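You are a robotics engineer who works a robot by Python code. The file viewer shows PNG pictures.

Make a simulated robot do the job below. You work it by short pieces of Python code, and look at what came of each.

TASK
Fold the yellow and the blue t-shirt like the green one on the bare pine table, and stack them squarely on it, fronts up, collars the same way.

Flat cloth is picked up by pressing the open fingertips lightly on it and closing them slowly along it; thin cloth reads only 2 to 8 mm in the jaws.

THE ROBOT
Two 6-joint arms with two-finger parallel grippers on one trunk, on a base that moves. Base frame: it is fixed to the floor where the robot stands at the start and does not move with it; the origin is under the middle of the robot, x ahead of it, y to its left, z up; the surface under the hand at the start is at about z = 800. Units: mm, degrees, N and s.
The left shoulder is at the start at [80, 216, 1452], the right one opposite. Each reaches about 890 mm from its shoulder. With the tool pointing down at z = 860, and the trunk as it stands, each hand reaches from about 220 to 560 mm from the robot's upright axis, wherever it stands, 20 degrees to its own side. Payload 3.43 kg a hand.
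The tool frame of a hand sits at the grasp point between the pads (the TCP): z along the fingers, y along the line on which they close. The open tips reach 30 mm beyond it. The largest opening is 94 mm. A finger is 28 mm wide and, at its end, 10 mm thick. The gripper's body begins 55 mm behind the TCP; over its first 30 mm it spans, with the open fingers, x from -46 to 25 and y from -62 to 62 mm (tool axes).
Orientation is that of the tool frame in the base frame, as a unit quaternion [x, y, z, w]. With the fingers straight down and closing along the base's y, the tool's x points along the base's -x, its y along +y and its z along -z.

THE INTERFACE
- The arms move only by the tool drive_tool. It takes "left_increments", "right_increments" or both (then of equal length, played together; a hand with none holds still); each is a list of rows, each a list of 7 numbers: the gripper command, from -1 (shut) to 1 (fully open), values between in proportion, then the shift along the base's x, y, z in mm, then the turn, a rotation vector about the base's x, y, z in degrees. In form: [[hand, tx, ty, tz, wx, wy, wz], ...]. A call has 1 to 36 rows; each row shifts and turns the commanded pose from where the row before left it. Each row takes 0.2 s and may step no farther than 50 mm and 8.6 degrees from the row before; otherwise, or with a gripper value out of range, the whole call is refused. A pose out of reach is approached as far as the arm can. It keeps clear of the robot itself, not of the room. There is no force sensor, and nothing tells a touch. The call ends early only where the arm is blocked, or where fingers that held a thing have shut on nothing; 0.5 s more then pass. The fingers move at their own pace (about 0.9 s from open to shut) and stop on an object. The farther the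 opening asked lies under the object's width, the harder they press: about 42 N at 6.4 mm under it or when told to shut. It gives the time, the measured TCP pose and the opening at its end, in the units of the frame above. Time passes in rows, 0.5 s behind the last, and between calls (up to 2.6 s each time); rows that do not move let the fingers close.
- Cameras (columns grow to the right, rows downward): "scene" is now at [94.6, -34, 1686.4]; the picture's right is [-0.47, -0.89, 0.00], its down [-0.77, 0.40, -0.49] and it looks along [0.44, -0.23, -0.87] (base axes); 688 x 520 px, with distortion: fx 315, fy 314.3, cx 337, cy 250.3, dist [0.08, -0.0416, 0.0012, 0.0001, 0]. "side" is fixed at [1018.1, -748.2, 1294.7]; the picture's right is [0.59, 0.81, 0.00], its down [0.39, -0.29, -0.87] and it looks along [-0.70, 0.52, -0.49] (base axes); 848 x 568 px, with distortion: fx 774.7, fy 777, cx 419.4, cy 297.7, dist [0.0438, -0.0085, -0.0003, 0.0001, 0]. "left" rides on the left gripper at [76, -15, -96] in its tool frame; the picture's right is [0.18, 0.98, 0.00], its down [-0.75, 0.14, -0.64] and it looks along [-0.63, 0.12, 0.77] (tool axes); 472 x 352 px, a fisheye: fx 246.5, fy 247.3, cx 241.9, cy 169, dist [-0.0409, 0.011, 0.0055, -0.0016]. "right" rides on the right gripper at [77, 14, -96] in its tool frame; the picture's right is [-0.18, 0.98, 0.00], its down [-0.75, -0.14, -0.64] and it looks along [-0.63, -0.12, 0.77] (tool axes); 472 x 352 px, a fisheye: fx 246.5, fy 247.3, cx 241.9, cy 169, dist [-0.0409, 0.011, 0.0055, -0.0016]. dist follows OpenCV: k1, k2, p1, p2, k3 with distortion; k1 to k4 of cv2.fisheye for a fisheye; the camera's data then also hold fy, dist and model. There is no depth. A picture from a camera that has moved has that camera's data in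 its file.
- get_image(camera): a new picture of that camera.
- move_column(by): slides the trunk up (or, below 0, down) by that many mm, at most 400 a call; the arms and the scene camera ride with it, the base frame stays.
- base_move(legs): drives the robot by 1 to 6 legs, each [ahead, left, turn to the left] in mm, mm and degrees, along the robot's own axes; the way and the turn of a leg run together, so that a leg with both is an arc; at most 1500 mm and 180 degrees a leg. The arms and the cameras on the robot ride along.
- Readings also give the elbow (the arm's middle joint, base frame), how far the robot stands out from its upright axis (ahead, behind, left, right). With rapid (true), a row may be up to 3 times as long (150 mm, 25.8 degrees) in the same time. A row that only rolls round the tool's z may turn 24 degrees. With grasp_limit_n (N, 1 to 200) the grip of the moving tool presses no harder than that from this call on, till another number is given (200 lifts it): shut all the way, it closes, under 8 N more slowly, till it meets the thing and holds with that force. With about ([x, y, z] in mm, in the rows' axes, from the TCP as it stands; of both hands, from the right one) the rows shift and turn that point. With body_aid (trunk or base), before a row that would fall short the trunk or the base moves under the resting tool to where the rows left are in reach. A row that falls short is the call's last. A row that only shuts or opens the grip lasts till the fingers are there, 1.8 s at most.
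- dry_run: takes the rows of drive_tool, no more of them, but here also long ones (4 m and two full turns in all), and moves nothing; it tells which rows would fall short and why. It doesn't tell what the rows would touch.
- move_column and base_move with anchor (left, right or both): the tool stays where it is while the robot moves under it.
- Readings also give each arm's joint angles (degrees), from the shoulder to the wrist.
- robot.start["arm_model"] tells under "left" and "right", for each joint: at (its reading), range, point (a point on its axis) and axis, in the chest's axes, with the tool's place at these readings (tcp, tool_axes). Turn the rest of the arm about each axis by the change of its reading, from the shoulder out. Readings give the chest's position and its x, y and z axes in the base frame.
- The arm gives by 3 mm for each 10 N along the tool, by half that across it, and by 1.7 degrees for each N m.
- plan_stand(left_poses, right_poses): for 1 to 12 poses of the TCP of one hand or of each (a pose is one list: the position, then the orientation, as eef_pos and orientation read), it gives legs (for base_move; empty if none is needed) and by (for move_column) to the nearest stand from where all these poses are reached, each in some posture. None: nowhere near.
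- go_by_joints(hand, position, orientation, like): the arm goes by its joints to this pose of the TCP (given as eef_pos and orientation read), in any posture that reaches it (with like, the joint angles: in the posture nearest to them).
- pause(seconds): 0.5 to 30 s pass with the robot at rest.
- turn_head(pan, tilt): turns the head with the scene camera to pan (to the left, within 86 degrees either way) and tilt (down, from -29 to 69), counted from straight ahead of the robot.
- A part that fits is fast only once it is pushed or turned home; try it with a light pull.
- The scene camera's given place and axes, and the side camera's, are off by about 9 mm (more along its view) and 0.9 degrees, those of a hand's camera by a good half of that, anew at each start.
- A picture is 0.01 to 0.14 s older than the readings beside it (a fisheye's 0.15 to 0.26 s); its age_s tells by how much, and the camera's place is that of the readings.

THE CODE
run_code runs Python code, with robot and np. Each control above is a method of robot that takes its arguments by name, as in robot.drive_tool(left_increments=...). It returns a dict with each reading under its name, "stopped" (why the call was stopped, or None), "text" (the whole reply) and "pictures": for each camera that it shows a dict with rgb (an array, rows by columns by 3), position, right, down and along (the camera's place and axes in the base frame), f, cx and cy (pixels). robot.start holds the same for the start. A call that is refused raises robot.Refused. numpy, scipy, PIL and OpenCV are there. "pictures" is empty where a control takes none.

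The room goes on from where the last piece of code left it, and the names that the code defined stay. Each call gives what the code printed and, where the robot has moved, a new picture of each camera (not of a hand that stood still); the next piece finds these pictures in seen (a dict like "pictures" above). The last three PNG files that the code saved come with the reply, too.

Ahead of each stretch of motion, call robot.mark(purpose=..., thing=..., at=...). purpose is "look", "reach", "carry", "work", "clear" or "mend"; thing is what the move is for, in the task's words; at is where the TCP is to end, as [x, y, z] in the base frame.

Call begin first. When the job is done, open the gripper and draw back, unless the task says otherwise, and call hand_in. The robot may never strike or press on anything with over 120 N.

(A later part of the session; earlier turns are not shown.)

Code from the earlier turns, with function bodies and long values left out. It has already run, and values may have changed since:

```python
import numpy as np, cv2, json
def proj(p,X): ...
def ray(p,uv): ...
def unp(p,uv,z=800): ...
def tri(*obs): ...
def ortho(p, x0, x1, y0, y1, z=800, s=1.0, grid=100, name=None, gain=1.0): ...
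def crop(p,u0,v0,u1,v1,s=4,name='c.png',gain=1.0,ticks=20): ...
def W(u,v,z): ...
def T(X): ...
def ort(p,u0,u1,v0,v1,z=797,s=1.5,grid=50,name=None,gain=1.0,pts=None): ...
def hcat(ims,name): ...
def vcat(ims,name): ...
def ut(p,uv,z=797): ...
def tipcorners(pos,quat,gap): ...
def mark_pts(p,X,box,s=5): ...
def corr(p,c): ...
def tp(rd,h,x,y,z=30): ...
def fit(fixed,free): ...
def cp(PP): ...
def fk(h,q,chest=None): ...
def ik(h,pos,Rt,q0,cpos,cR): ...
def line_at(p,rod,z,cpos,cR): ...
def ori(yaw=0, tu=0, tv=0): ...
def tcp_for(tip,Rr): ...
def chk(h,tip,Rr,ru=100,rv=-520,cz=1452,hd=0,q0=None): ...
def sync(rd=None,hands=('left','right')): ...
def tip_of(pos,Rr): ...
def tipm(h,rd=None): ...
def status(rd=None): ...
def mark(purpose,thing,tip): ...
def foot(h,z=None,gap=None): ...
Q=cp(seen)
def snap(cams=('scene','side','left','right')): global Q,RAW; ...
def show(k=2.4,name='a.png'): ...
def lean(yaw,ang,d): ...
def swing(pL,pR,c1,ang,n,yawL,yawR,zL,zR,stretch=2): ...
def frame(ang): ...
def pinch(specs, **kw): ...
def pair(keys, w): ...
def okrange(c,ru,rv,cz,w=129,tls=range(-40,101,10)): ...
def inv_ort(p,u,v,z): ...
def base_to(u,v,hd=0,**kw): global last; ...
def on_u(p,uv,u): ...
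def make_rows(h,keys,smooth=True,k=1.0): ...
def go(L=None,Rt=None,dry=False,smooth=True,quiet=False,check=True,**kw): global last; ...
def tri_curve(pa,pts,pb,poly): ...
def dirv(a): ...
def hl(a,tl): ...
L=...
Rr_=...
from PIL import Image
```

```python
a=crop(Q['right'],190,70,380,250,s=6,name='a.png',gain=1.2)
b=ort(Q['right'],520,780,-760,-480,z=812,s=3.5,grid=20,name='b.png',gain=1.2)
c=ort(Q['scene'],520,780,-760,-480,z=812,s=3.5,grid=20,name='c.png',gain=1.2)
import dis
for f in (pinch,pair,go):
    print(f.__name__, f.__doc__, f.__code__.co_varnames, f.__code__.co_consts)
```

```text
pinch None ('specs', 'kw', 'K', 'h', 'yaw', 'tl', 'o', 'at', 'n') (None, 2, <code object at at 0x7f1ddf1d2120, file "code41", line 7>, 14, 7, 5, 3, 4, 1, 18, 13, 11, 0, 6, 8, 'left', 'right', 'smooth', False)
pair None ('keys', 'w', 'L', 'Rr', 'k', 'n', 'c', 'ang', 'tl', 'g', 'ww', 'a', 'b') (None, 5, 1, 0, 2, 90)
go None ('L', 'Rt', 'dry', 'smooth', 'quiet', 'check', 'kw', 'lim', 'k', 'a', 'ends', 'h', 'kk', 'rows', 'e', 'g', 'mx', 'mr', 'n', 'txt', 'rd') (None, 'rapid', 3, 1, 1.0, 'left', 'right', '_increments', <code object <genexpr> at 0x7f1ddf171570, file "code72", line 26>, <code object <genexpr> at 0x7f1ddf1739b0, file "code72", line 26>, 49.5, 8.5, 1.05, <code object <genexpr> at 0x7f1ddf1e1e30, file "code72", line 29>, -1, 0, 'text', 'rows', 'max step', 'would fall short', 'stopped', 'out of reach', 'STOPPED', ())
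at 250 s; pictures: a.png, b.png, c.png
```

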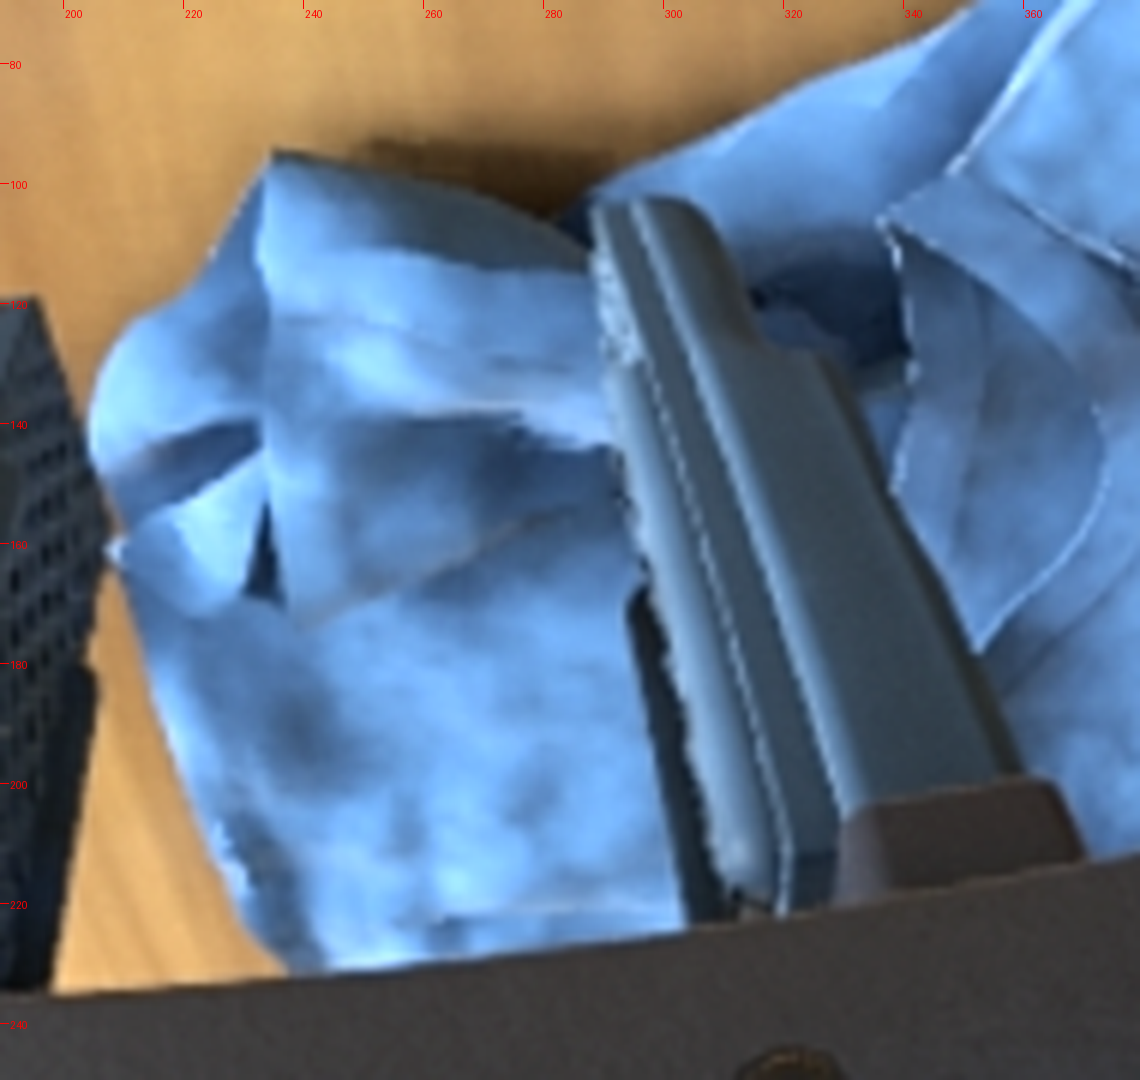

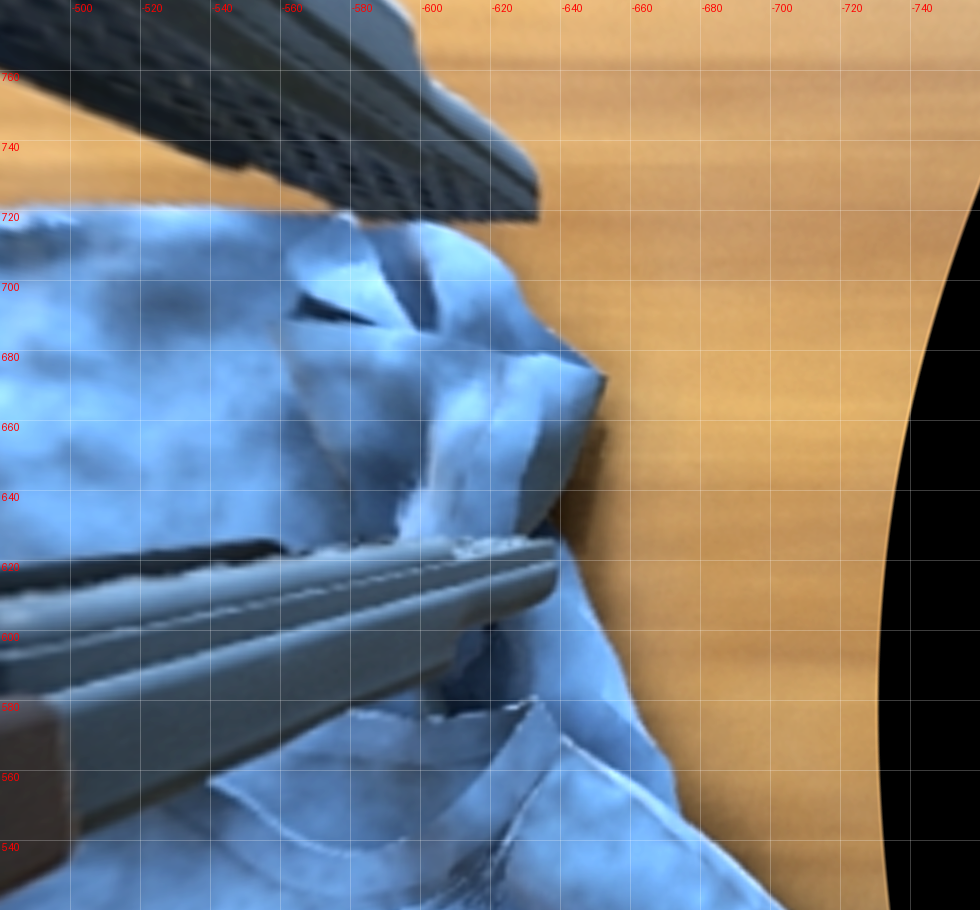

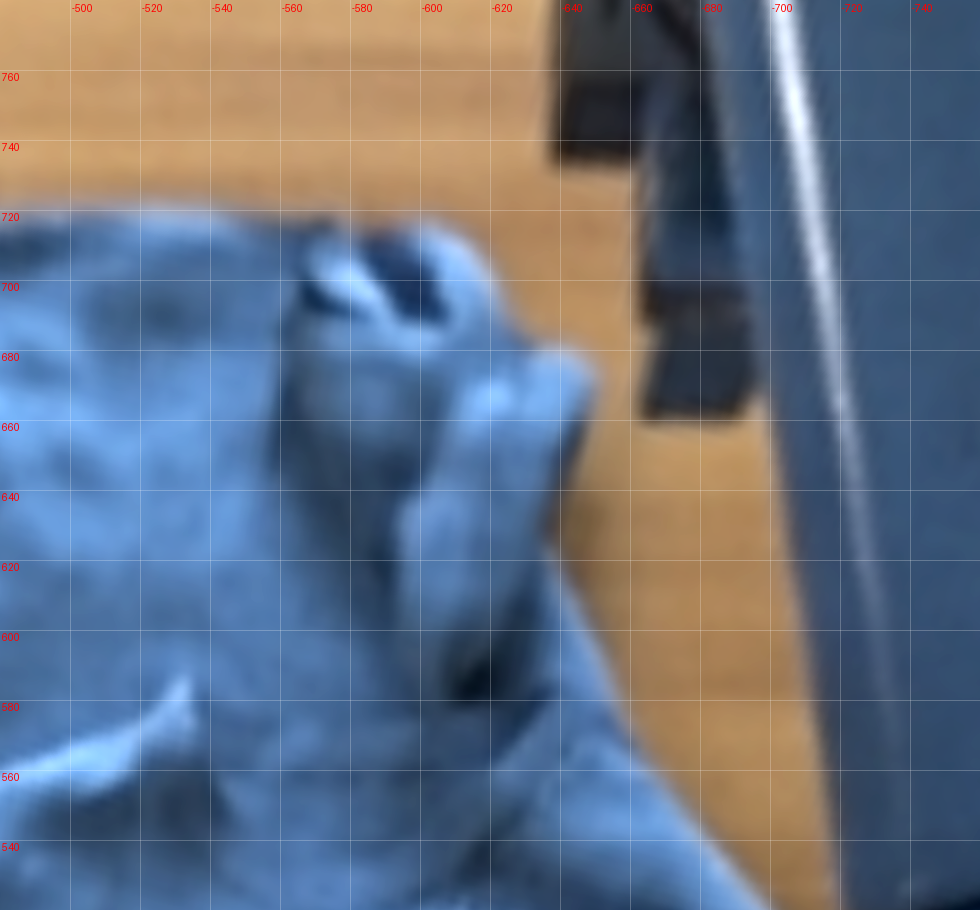

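```python
_go=go
def go(L=None,Rt=None,**kw):
    for h,K in (('L',L),('R',Rt)):
        if K:
            for k in K: print(h,k[0],None if k[1] is None else np.round(k[1],1),None if k[2] is None else np.round(k[2].as_matrix()[:,2],2),k[3])
try:
    pinch({'left':((703,-408),(-1,0),-90,32,802,8)})
finally:
    go=_go
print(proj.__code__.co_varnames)
for cz in (1444,1400,1360,1320):
    for tl in (8,15,22):
        print(cz,tl,[chk('left',(u,-408,z),ori(-90,tl),100,-541,cz) for u,z in ((703,802),(765,802),(765,830))], chk('right',(765,-715,802),ori(90,tl),100,-541,cz))
```

```text
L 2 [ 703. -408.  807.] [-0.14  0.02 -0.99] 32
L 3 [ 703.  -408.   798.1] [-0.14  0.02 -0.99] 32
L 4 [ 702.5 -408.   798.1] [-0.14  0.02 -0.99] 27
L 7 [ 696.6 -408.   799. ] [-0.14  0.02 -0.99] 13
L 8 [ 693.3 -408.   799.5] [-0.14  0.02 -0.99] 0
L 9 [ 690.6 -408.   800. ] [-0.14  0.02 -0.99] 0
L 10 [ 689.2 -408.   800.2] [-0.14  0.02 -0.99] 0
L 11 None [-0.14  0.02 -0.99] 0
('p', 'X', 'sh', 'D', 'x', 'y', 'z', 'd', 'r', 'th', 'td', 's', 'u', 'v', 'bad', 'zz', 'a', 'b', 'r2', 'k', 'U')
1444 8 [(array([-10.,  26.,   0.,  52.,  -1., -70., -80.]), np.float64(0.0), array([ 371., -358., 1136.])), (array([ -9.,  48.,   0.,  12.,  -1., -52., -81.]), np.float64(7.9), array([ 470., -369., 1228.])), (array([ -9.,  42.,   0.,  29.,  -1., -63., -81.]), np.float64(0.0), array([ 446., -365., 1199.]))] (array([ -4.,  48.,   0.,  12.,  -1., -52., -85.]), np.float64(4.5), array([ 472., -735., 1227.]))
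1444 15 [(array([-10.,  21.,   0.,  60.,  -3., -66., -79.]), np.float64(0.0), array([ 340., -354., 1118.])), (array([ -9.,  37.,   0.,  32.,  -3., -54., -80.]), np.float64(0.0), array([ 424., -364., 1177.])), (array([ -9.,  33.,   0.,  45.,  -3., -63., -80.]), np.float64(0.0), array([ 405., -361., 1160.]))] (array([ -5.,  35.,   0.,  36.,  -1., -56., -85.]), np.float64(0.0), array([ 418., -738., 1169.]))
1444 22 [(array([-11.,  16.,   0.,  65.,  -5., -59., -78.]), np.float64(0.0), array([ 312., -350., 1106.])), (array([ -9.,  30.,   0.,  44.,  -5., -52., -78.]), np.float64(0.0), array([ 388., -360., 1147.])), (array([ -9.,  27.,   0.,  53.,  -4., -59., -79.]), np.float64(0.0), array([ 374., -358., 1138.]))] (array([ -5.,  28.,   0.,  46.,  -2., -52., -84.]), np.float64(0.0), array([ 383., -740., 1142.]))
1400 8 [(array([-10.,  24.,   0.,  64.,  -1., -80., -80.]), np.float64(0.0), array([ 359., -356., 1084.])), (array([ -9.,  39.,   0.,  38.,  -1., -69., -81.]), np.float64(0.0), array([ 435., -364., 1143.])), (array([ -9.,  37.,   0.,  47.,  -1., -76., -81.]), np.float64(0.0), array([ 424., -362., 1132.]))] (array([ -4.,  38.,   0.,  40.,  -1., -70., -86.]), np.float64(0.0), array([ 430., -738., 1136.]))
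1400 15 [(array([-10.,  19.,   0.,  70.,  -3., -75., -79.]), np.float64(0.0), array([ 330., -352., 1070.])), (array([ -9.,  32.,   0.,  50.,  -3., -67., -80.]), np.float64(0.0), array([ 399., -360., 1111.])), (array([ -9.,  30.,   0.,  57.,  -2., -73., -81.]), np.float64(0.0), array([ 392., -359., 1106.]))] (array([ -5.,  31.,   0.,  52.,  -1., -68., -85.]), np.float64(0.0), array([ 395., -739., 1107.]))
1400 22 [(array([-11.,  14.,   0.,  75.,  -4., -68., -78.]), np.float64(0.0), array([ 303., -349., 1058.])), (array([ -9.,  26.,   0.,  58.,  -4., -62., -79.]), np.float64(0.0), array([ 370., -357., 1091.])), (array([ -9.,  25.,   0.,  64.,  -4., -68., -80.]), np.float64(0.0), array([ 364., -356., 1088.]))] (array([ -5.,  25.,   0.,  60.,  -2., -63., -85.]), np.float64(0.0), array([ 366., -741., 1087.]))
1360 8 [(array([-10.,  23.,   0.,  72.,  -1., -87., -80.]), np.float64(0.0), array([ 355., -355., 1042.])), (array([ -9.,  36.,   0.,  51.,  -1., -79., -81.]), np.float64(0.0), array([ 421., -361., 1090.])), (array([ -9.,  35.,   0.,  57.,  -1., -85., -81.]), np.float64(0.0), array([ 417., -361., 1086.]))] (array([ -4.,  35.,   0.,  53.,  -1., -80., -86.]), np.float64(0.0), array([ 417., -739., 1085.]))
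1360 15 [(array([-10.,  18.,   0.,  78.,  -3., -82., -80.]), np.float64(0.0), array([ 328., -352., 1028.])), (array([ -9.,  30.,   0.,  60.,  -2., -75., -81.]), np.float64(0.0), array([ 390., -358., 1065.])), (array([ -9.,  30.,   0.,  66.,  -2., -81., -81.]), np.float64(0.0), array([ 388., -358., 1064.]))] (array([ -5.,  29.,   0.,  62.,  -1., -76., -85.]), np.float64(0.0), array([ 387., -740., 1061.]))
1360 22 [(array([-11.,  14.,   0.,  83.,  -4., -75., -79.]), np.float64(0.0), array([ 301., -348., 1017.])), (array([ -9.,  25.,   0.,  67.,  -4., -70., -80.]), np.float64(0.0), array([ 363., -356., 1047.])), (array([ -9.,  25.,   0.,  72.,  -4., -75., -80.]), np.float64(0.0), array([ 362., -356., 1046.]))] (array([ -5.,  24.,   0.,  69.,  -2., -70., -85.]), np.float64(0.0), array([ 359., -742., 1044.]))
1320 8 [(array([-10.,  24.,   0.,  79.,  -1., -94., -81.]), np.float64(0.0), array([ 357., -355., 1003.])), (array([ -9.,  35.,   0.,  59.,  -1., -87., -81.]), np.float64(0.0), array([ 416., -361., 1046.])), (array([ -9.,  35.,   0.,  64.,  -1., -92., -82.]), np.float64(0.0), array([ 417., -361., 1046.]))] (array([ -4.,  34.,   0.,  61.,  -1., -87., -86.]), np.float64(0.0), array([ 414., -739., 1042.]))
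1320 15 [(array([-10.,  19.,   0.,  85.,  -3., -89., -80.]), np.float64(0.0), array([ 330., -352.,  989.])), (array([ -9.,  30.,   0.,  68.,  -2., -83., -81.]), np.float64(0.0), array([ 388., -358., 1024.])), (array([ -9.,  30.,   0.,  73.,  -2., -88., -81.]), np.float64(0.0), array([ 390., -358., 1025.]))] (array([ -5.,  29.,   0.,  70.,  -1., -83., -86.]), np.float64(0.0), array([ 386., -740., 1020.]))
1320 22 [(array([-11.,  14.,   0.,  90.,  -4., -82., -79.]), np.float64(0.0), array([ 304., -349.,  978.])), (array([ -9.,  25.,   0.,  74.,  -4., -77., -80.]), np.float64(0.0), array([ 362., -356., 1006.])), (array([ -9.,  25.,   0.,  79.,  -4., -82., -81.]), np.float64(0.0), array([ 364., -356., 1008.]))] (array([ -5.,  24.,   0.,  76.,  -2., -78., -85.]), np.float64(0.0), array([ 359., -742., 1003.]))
at 250 s; pictures: none, as the robot has not moved
```

```python
def ok(h,p,R,cz,ru=100):
    q,e,el=chk(h,p,R,ru,-541,cz); return round(float(e),1),[int(x) for x in q[[1,3,5]]]
for cz in (1400,1370,1340,1310):
    print(cz)
    print('  far R', ok('right',(750,-710,803),lean(45,25,(-0.5,0.87)),cz), ok('right',(770,-740,815),lean(45,25,(-0.5,0.87)),cz),'far L',ok('left',(755,-408,801),ori(-90,0),cz))
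    for tl in (0,10,20,30):
        print('  near',tl,[ok('left',(u,-505,z),ori(-90,tl),cz) for u,z in ((450,900),(400,870),(350,810),(330,815))])
```

```text
1400
  far R (38.8, [52, 12, -76]) (49.7, [54, 12, -77]) far L (1.7, [52, 12, -64])
  near 0 [(0.0, [-3, 117, -115]), (0.0, [-10, 119, -109]), (0.0, [-17, 114, -97]), (0.0, [-19, 117, -97])]
  near 10 [(0.0, [-8, 122, -106]), (0.0, [-15, 123, -100]), (0.0, [-21, 117, -89]), (0.0, [-23, 119, -90])]
  near 20 [(0.0, [-13, 125, -96]), (0.0, [-20, 124, -92]), (0.0, [-25, 117, -83]), (0.0, [-26, 119, -85])]
  near 30 [(0.0, [-18, 126, -87]), (0.0, [-24, 124, -85]), (0.0, [-27, 115, -80]), (0.0, [-27, 116, -84])]
1370
  far R (25.9, [54, 12, -79]) (37.4, [56, 12, -80]) far L (0.0, [44, 35, -79])
  near 0 [(19.7, [-3, 121, -115]), (0.0, [-9, 124, -115]), (0.0, [-17, 119, -102]), (0.0, [-19, 122, -103])]
  near 10 [(0.0, [-6, 126, -112]), (0.0, [-14, 127, -106]), (0.0, [-21, 122, -95]), (0.0, [-23, 124, -96])]
  near 20 [(0.0, [-12, 129, -102]), (0.0, [-19, 129, -97]), (0.0, [-25, 122, -88]), (0.0, [-26, 124, -90])]
  near 30 [(0.0, [-17, 130, -92]), (0.0, [-23, 129, -90]), (0.0, [-27, 121, -85]), (0.0, [-28, 122, -88])]
1340
  far R (13.8, [57, 12, -82]) (26.0, [58, 12, -83]) far L (0.0, [41, 45, -87])
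  near 0 [(40.6, [-4, 124, -115]), (19.4, [-10, 127, -115]), (0.0, [-16, 124, -108]), (0.0, [-18, 127, -108])]
  near 10 [(9.1, [-5, 130, -115]), (0.0, [-12, 132, -112]), (0.0, [-21, 127, -100]), (0.0, [-22, 129, -101])]
  near 20 [(0.0, [-10, 133, -108]), (0.0, [-17, 134, -103]), (0.0, [-25, 128, -94]), (0.0, [-26, 129, -96])]
  near 30 [(0.0, [-15, 134, -98]), (0.0, [-22, 134, -95]), (0.0, [-27, 126, -90]), (0.0, [-28, 127, -93])]
1310
  far R (2.7, [59, 12, -86]) (15.5, [60, 12, -87]) far L (0.0, [40, 53, -93])
  near 0 [(61.4, [-4, 128, -115]), (40.0, [-11, 131, -115]), (0.0, [-15, 129, -114]), (0.0, [-17, 131, -114])]
  near 10 [(29.7, [-6, 133, -115]), (10.5, [-12, 135, -115]), (0.0, [-20, 132, -106]), (0.0, [-21, 134, -107])]
  near 20 [(0.0, [-7, 137, -114]), (0.0, [-15, 138, -109]), (0.0, [-24, 132, -99]), (0.0, [-25, 134, -101])]
  near 30 [(0.0, [-13, 138, -104]), (0.0, [-20, 138, -101]), (0.0, [-27, 131, -95]), (0.0, [-27, 132, -98])]
at 250 s; pictures: none, as the robot has not moved
```

```python
print(ok('right',(748,-710,803),lean(45,18,(0,1)),1340), ok('right',(760,-740,815),lean(45,18,(0,1)),1340))
mark('reach','hem corners of the blue t-shirt',(667,-644,800))
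last=robot.move_column(by=-104,anchor='both'); sync(); status()
Rr=lean(30,8,(-0.5,0.87))
go([(9,(697,-408,822),ori(-90,0),8)],[(9,(667.3,-643.7,830),Rr,33)])
status()
snap()
a=ort(Q['right'],600,760,-720,-560,z=812,s=4,grid=20,gain=1.2,pts=foot('right'))
b=ort(Q['left'],620,780,-490,-330,z=803,s=4,grid=20,gain=1.2,pts=foot('left'))
print(type(a))
hcat([b,a]).save('a.png') if hasattr(hcat([b,a]),'save') else None
```

```text
(0.0, [38, 49, -88]) (0.0, [42, 45, -89])
left tip [ 659.1 -400.1  875.4] err [0. 0. 0.] 0.0 gap 36.8 q [-9.2, 19.5, 0.0, 95.0, -1.2, -108.6, -81.2]
right tip [ 650.5 -666.1  899.5] err [0. 0. 0.] 0.0 gap 50.0 q [-11.7, 19.9, 0.0, 98.9, -1.4, -112.6, -78.9]
t 251.8 chest [ 100.2 -541.2 1340.7] stopped None
left tip [ 697.5 -408.2  822. ] err [ 0.5 -0.1  0. ] 0.2 gap 8.0 q [-8.8, 28.3, 0.0, 71.5, 0.2, -100.0, -81.1]
right tip [ 667.6 -643.9  830. ] err [ 0.5 -0.3 -0. ] 0.4 gap 32.0 q [-9.6, 26.4, 0.0, 75.6, 8.0, -105.0, -18.7]
t 254.8 chest [ 100.1 -541.2 1340.7] stopped None
left tip [ 697.5 -408.2  822. ] err [ 0.5 -0.1  0. ] 0.2 gap 8.0 q [-8.8, 28.3, 0.0, 71.5, 0.2, -100.0, -81.1]
right tip [ 667.6 -643.9  830. ] err [ 0.5 -0.3 -0. ] 0.4 gap 32.0 q [-9.6, 26.4, 0.0, 75.6, 8.0, -105.0, -18.7]
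t 254.8 chest [ 100.1 -541.2 1340.7] stopped None
<class 'PIL.Image.Image'>
Traceback (most recent call last):
  File "code92", line 11, in <module>
    hcat([b,a]).save('a.png') if hasattr(hcat([b,a]),'save') else None
                                         ~~~~^^^^^^^
TypeError: hcat() missing 1 required positional argument: 'name'
at 255 s; pictures: scene, right, left, side
```

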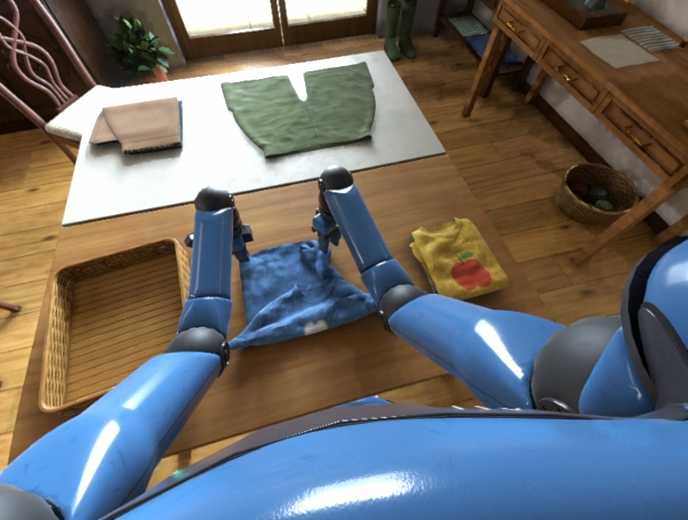

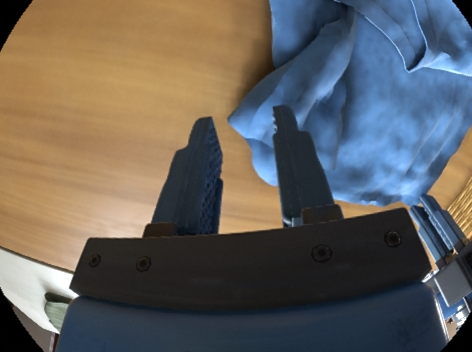

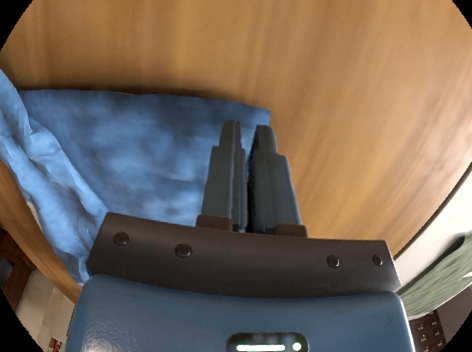

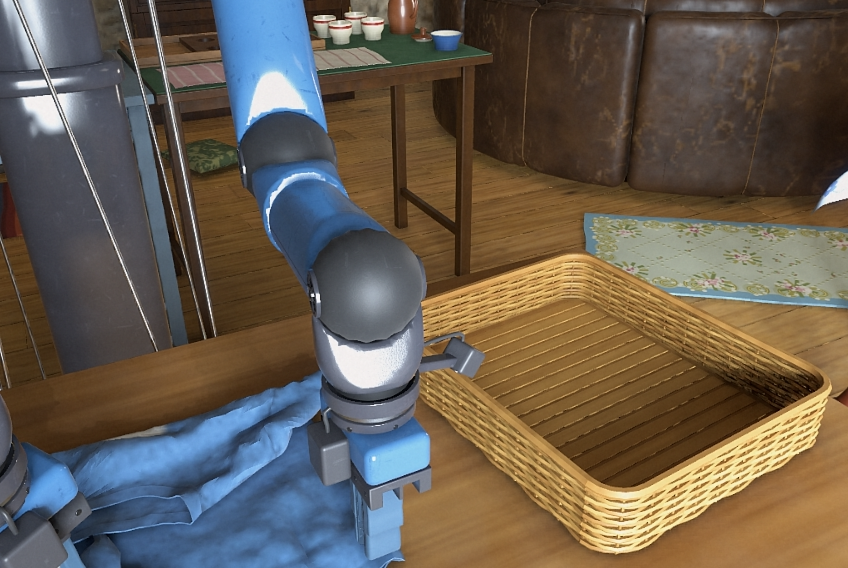

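```python
hcat([b,a],'a.png')
crop(Q['right'],190,0,420,220,s=4,name='b.png',gain=1.3)
```

```text
at 255 s; pictures: a.png, b.png
```

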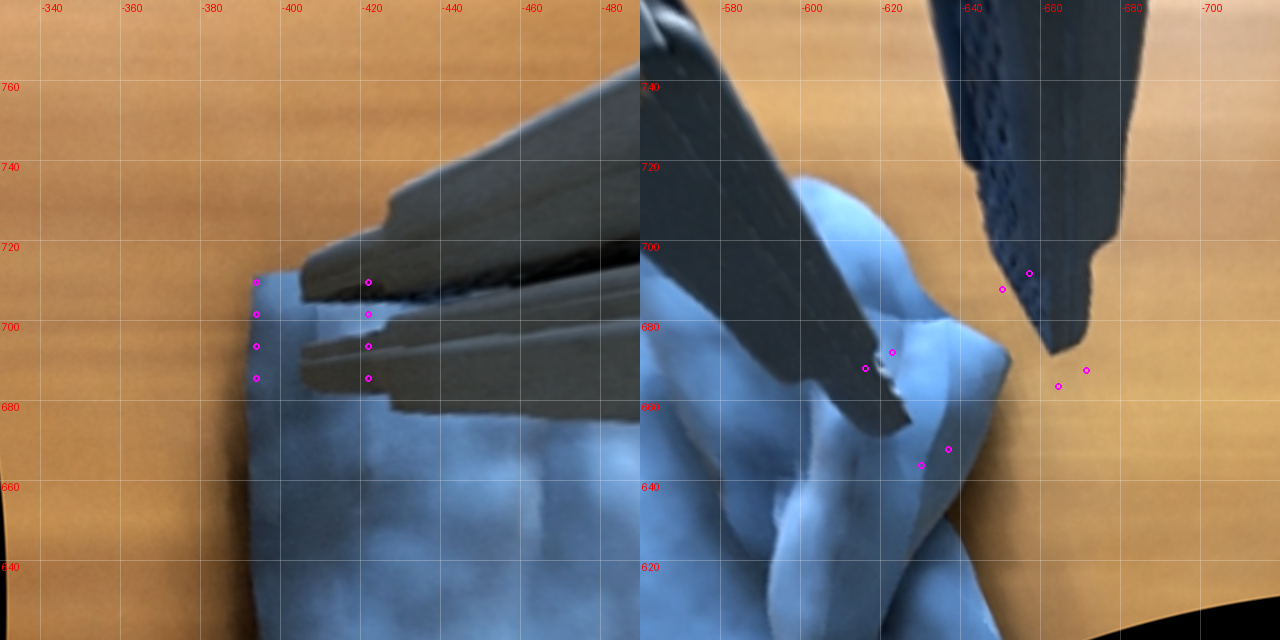

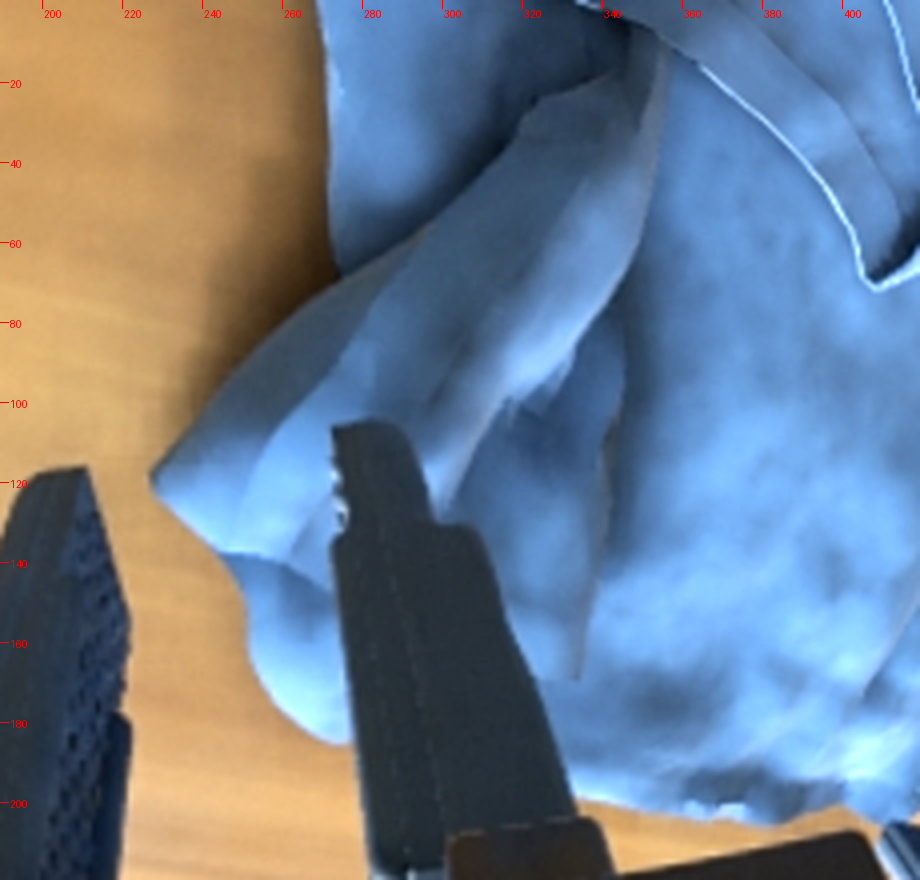

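```python
def pkeys(specs):
    global go
    out={}
    g0=go
    def cap(L=None,Rt=None,**kw):
        out['left']=L; out['right']=Rt
    go=cap
    try: pinch(specs)
    finally: go=g0
    return out.get('left'),out.get('right')
_,KR=pkeys({'right':((668.5,-646),(-0.5,0.87),30,38,805,8)})
for k in KR: print(k[0],None if k[1] is None else np.round(k[1],1),k[3])
KL=[(2,(695,-408,806),None,8),(4,(695,-408,799.7),None,8),(KR[-1][0],None,None,8)]
go(KL,KR,smooth=False)
status()
```

```text
2 [ 668.5 -646.   810. ] 38
3 [ 668.5 -646.   800.7] 38
4 [ 668.3 -645.6  800.7] 33
8 [ 663.9 -638.   802. ] 13
9 [ 662.3 -635.2  802.5] 0
10 [ 660.9 -632.8  803. ] 0
11 [ 660.2 -631.6  803.2] 0
12 None 0
left tip [ 695.5 -408.4  802.6] err [ 0.5 -0.3  2.9] 0.2 gap 8.0 q [-8.9, 27.9, 0.0, 68.7, 0.2, -96.6, -81.1]
right tip [ 659.5 -632.4  803.2] err [-0.6 -0.7  0. ] 0.3 gap 3.6 q [-11.1, 25.1, 0.0, 72.8, 7.8, -100.7, -17.7]
t 257.4 chest [  99.4 -541.3 1340.7] stopped None
left tip [ 695.5 -408.4  802.6] err [ 0.5 -0.3  2.9] 0.2 gap 8.0 q [-8.9, 27.9, 0.0, 68.7, 0.2, -96.6, -81.1]
right tip [ 659.5 -632.4  803.2] err [-0.6 -0.7  0. ] 0.3 gap 3.6 q [-11.1, 25.1, 0.0, 72.8, 7.8, -100.7, -17.7]
t 257.4 chest [  99.4 -541.3 1340.7] stopped None
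at 257 s; pictures: scene, right, left, side
```

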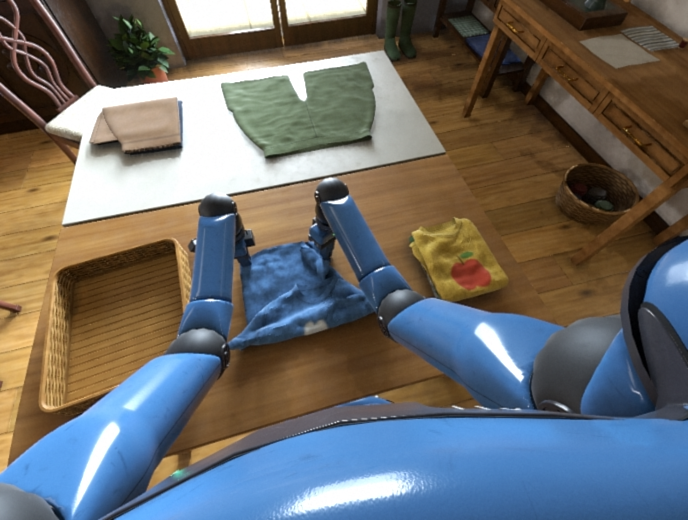

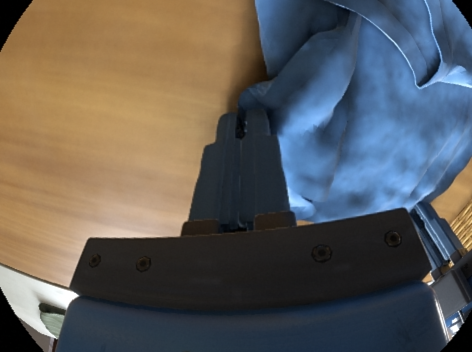

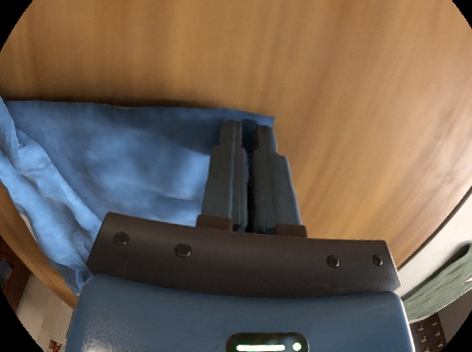

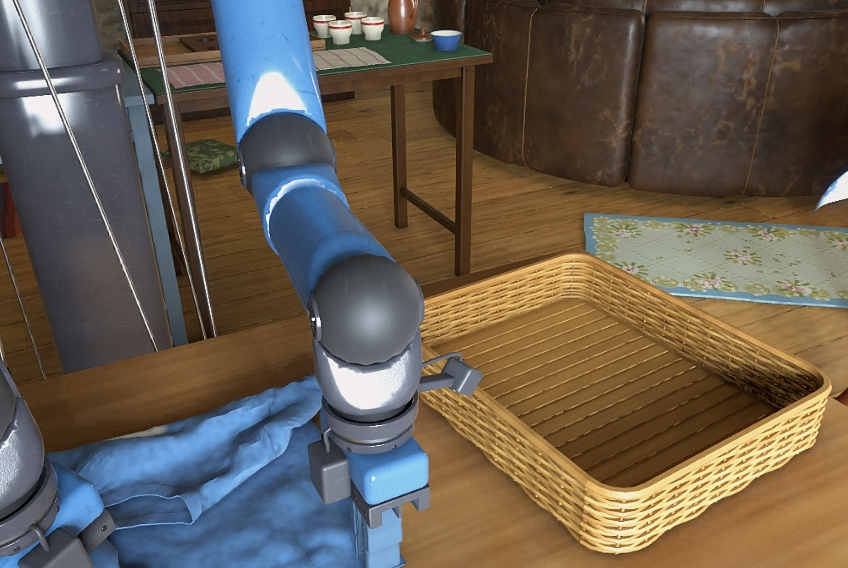

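```python
status()
mark('work','spread the hem of the blue t-shirt',(700,-705,815))
go([(2,(695,-408,800.3),None,8),(8,None,None,8)],[(2,(665,-642,828),lean(33,10,(-0.4,0.9)),0),(5,(686,-682,830),lean(40,13,(-0.2,1)),0),(8,(700,-705,815),lean(45,15,(0,1)),0)])
status()
snap()
ort(Q['scene'],400,800,-850,-300,z=805,s=2,grid=50,name='a.png',gain=1.2)
```

```text
left tip [ 695.5 -408.4  802.6] err [ 0.5 -0.3  2.9] 0.2 gap 8.0 q [-8.9, 27.9, 0.0, 68.7, 0.2, -96.6, -81.1]
right tip [ 659.5 -632.4  803.2] err [-0.6 -0.7  0. ] 0.3 gap 3.6 q [-11.1, 25.1, 0.0, 72.8, 7.8, -100.7, -17.7]
t 257.4 chest [  99.4 -541.3 1340.7] stopped None
left tip [ 695.7 -408.7  802.5] err [ 0.7 -0.5  2.2] 0.3 gap 8.0 q [-8.9, 27.9, 0.0, 68.7, 0.3, -96.6, -81.0]
right tip [ 699.4 -704.9  815.2] err [-0.4  0.   0.2] 0.3 gap 3.6 q [0.8, 27.8, 0.0, 69.6, 15.2, -97.8, -44.0]
t 259.4 chest [  99.5 -541.2 1340.7] stopped None
left tip [ 695.7 -408.7  802.5] err [ 0.7 -0.5  2.2] 0.3 gap 8.0 q [-8.9, 27.9, 0.0, 68.7, 0.3, -96.6, -81.0]
right tip [ 699.4 -704.9  815.2] err [-0.4  0.   0.2] 0.3 gap 3.6 q [0.8, 27.8, 0.0, 69.6, 15.2, -97.8, -44.0]
t 259.4 chest [  99.5 -541.2 1340.7] stopped None
at 260 s; pictures: scene, right, side, a.png
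```

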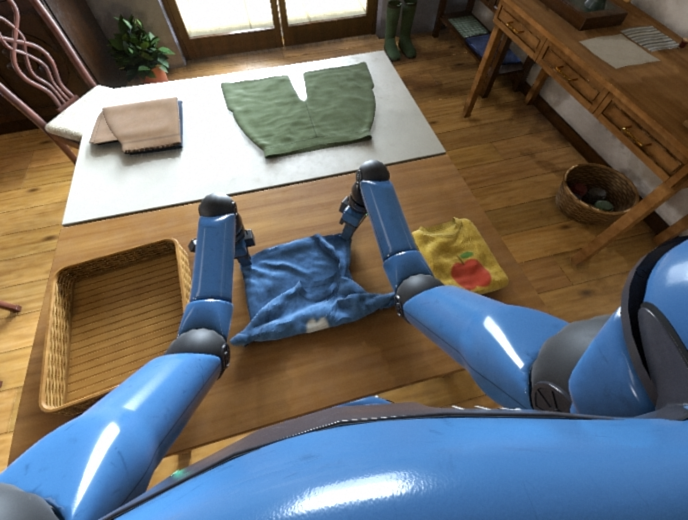

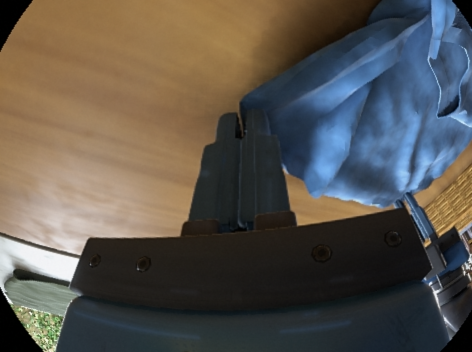

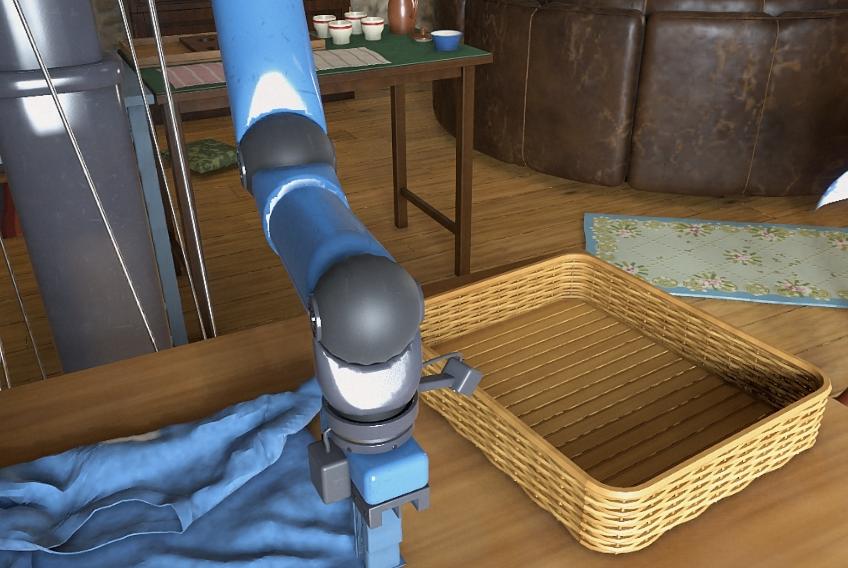

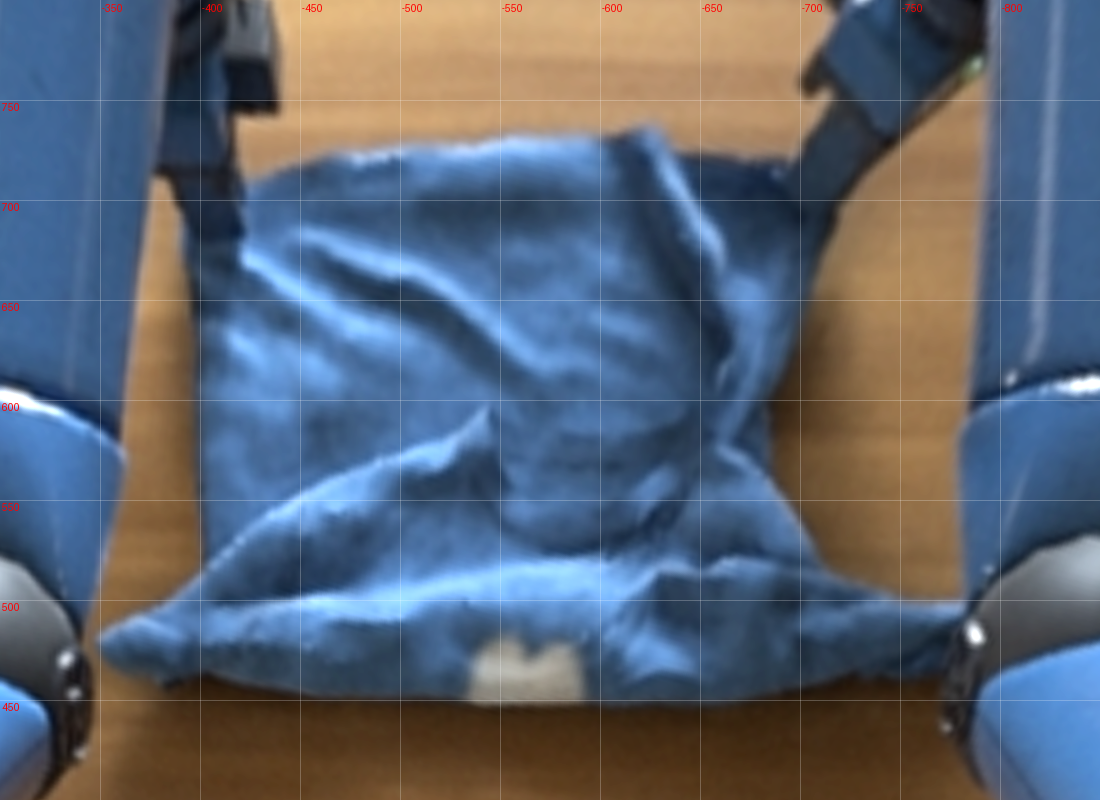

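```python
mark('work','spread the hem of the blue t-shirt',(757,-716,806))
go([(7,(758,-404,800.3),None,8)],[(4,(733,-716,815),lean(45,16,(0,1)),0),(7,(757,-717,807),lean(45,18,(0,1)),0)])
status()
snap()
ort(Q['scene'],420,820,-850,-300,z=805,s=2,grid=50,name='a.png',gain=1.2)
Image.fromarray(np.hstack([Q['left']['rgb'],Q['right']['rgb']])).resize((1416,528)).save('c.png')
```

```text
left tip [ 758.5 -405.4  802.4] err [ 0.6 -1.2  2.1] 0.5 gap 7.6 q [-7.5, 42.0, 0.0, 44.1, 0.4, -86.2, -82.5]
right tip [ 756.3 -716.9  807.8] err [-0.7 -0.1  0.8] 0.4 gap 3.6 q [3.1, 40.6, 0.0, 45.5, 18.1, -87.4, -49.6]
t 261.3 chest [  99.7 -541.5 1340.7] stopped None
left tip [ 758.5 -405.4  802.4] err [ 0.6 -1.2  2.1] 0.5 gap 7.6 q [-7.5, 42.0, 0.0, 44.1, 0.4, -86.2, -82.5]
right tip [ 756.3 -716.9  807.8] err [-0.7 -0.1  0.8] 0.4 gap 3.6 q [3.1, 40.6, 0.0, 45.5, 18.1, -87.4, -49.6]
t 261.3 chest [  99.7 -541.5 1340.7] stopped None
at 261 s; pictures: scene, right, left, side, a.png, c.png
```

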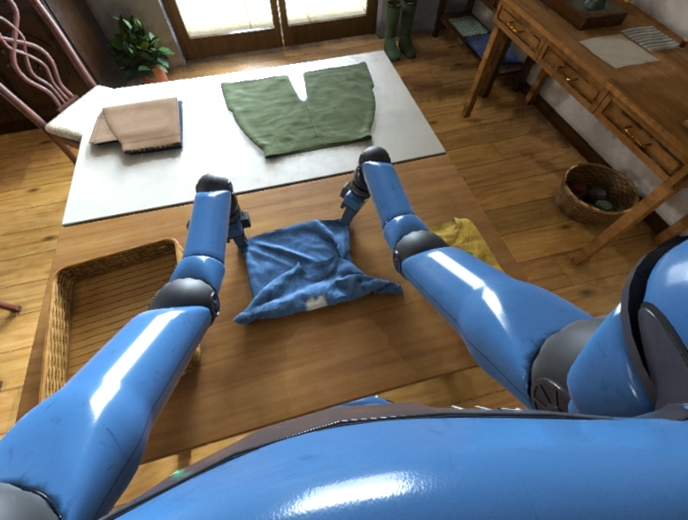

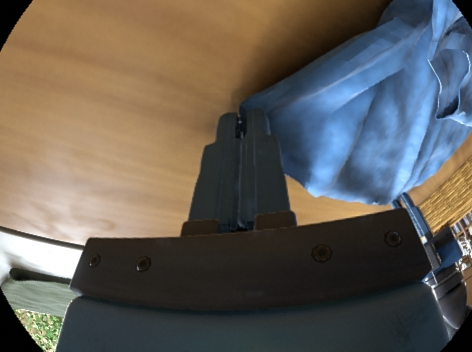

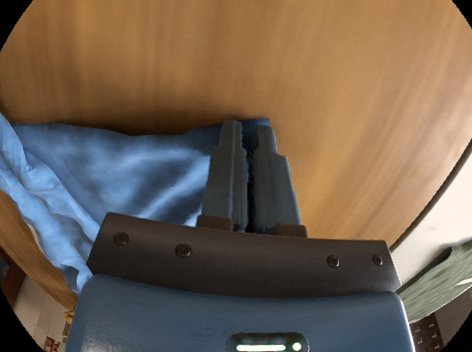

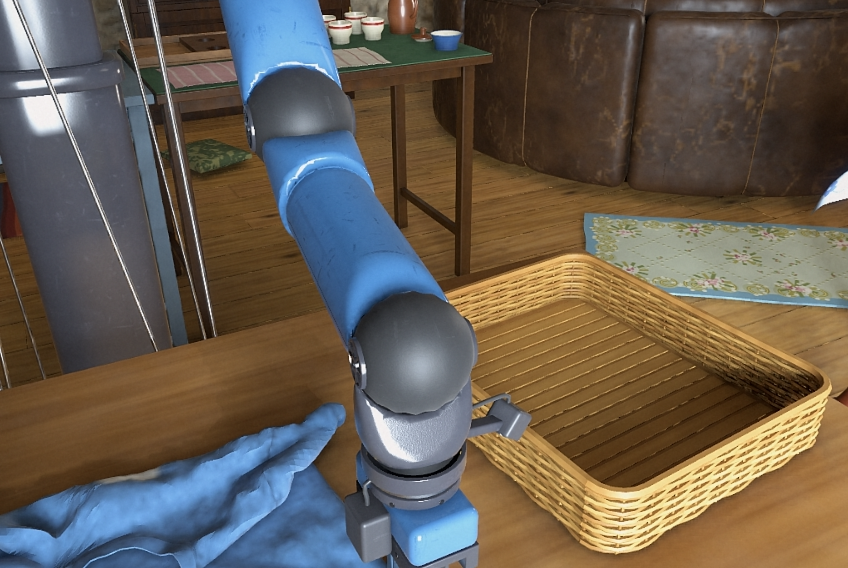

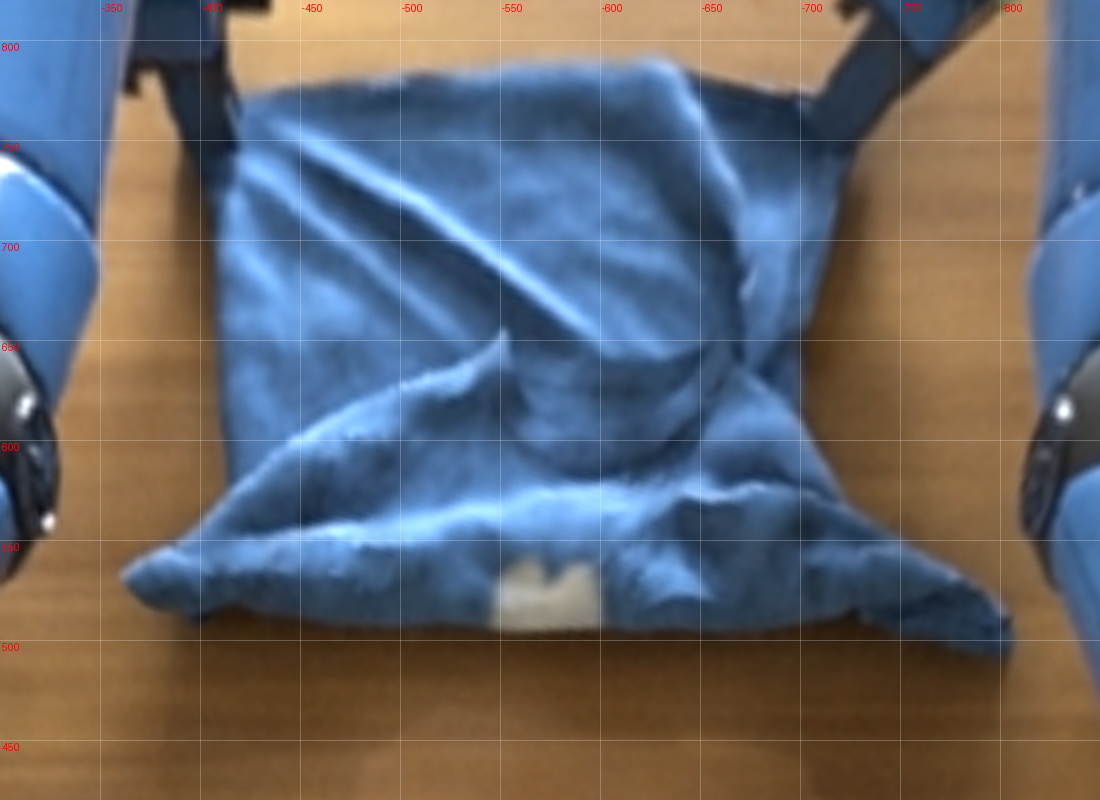

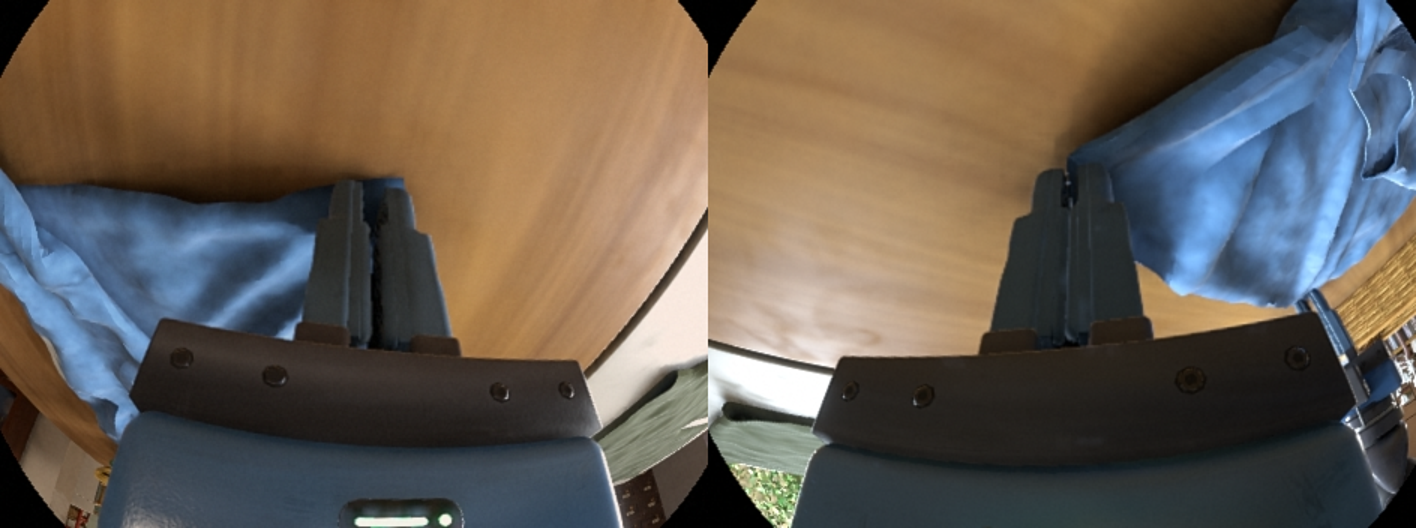

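```python
mark('clear','hem corners of the blue t-shirt',(768,-738,830))
go([(1,(758,-404,803),None,8),(3,(756,-404,825),None,8),(6,(735,-415,860),ori(-85,3),20)],
   [(1,(757,-717,804),None,0),(3,(758,-719,805),None,20),(5,(767,-735,815),None,22),(6,(767,-738,835),None,24)],quiet=True)
mark('reach','shoulders of the blue t-shirt',(612,-690,875))
go([(6,(622,-495,875),ori(-67,3),36)],[(2,(735,-730,872),lean(47,10,(0,1)),30),(6,(612,-692,875),ori(50,3),36)])
snap()
ort(Q['scene'],420,820,-850,-300,z=810,s=2,grid=50,name='a.png',gain=1.2)
ort(Q['left'],480,760,-640,-330,z=812,s=3,grid=20,name='b.png',gain=1.2)
ort(Q['right'],480,760,-850,-540,z=812,s=3,grid=20,name='c.png',gain=1.2)
```

```text
left tip [ 622.2 -494.7  875.4] err [0.3 0.4 0.4] 0.2 gap 35.6 q [-21.2, 19.7, 0.0, 94.8, -1.0, -111.7, -46.1]
right tip [ 610.7 -692.9  875.2] err [-1.3 -0.9  0.2] 0.2 gap 34.4 q [-8.8, 14.1, 0.0, 103.0, -0.3, -114.1, -41.6]
t 264.8 chest [  99.9 -541.2 1340.7] stopped None
at 265 s; pictures: scene, right, left, side, a.png, b.png, c.png
```

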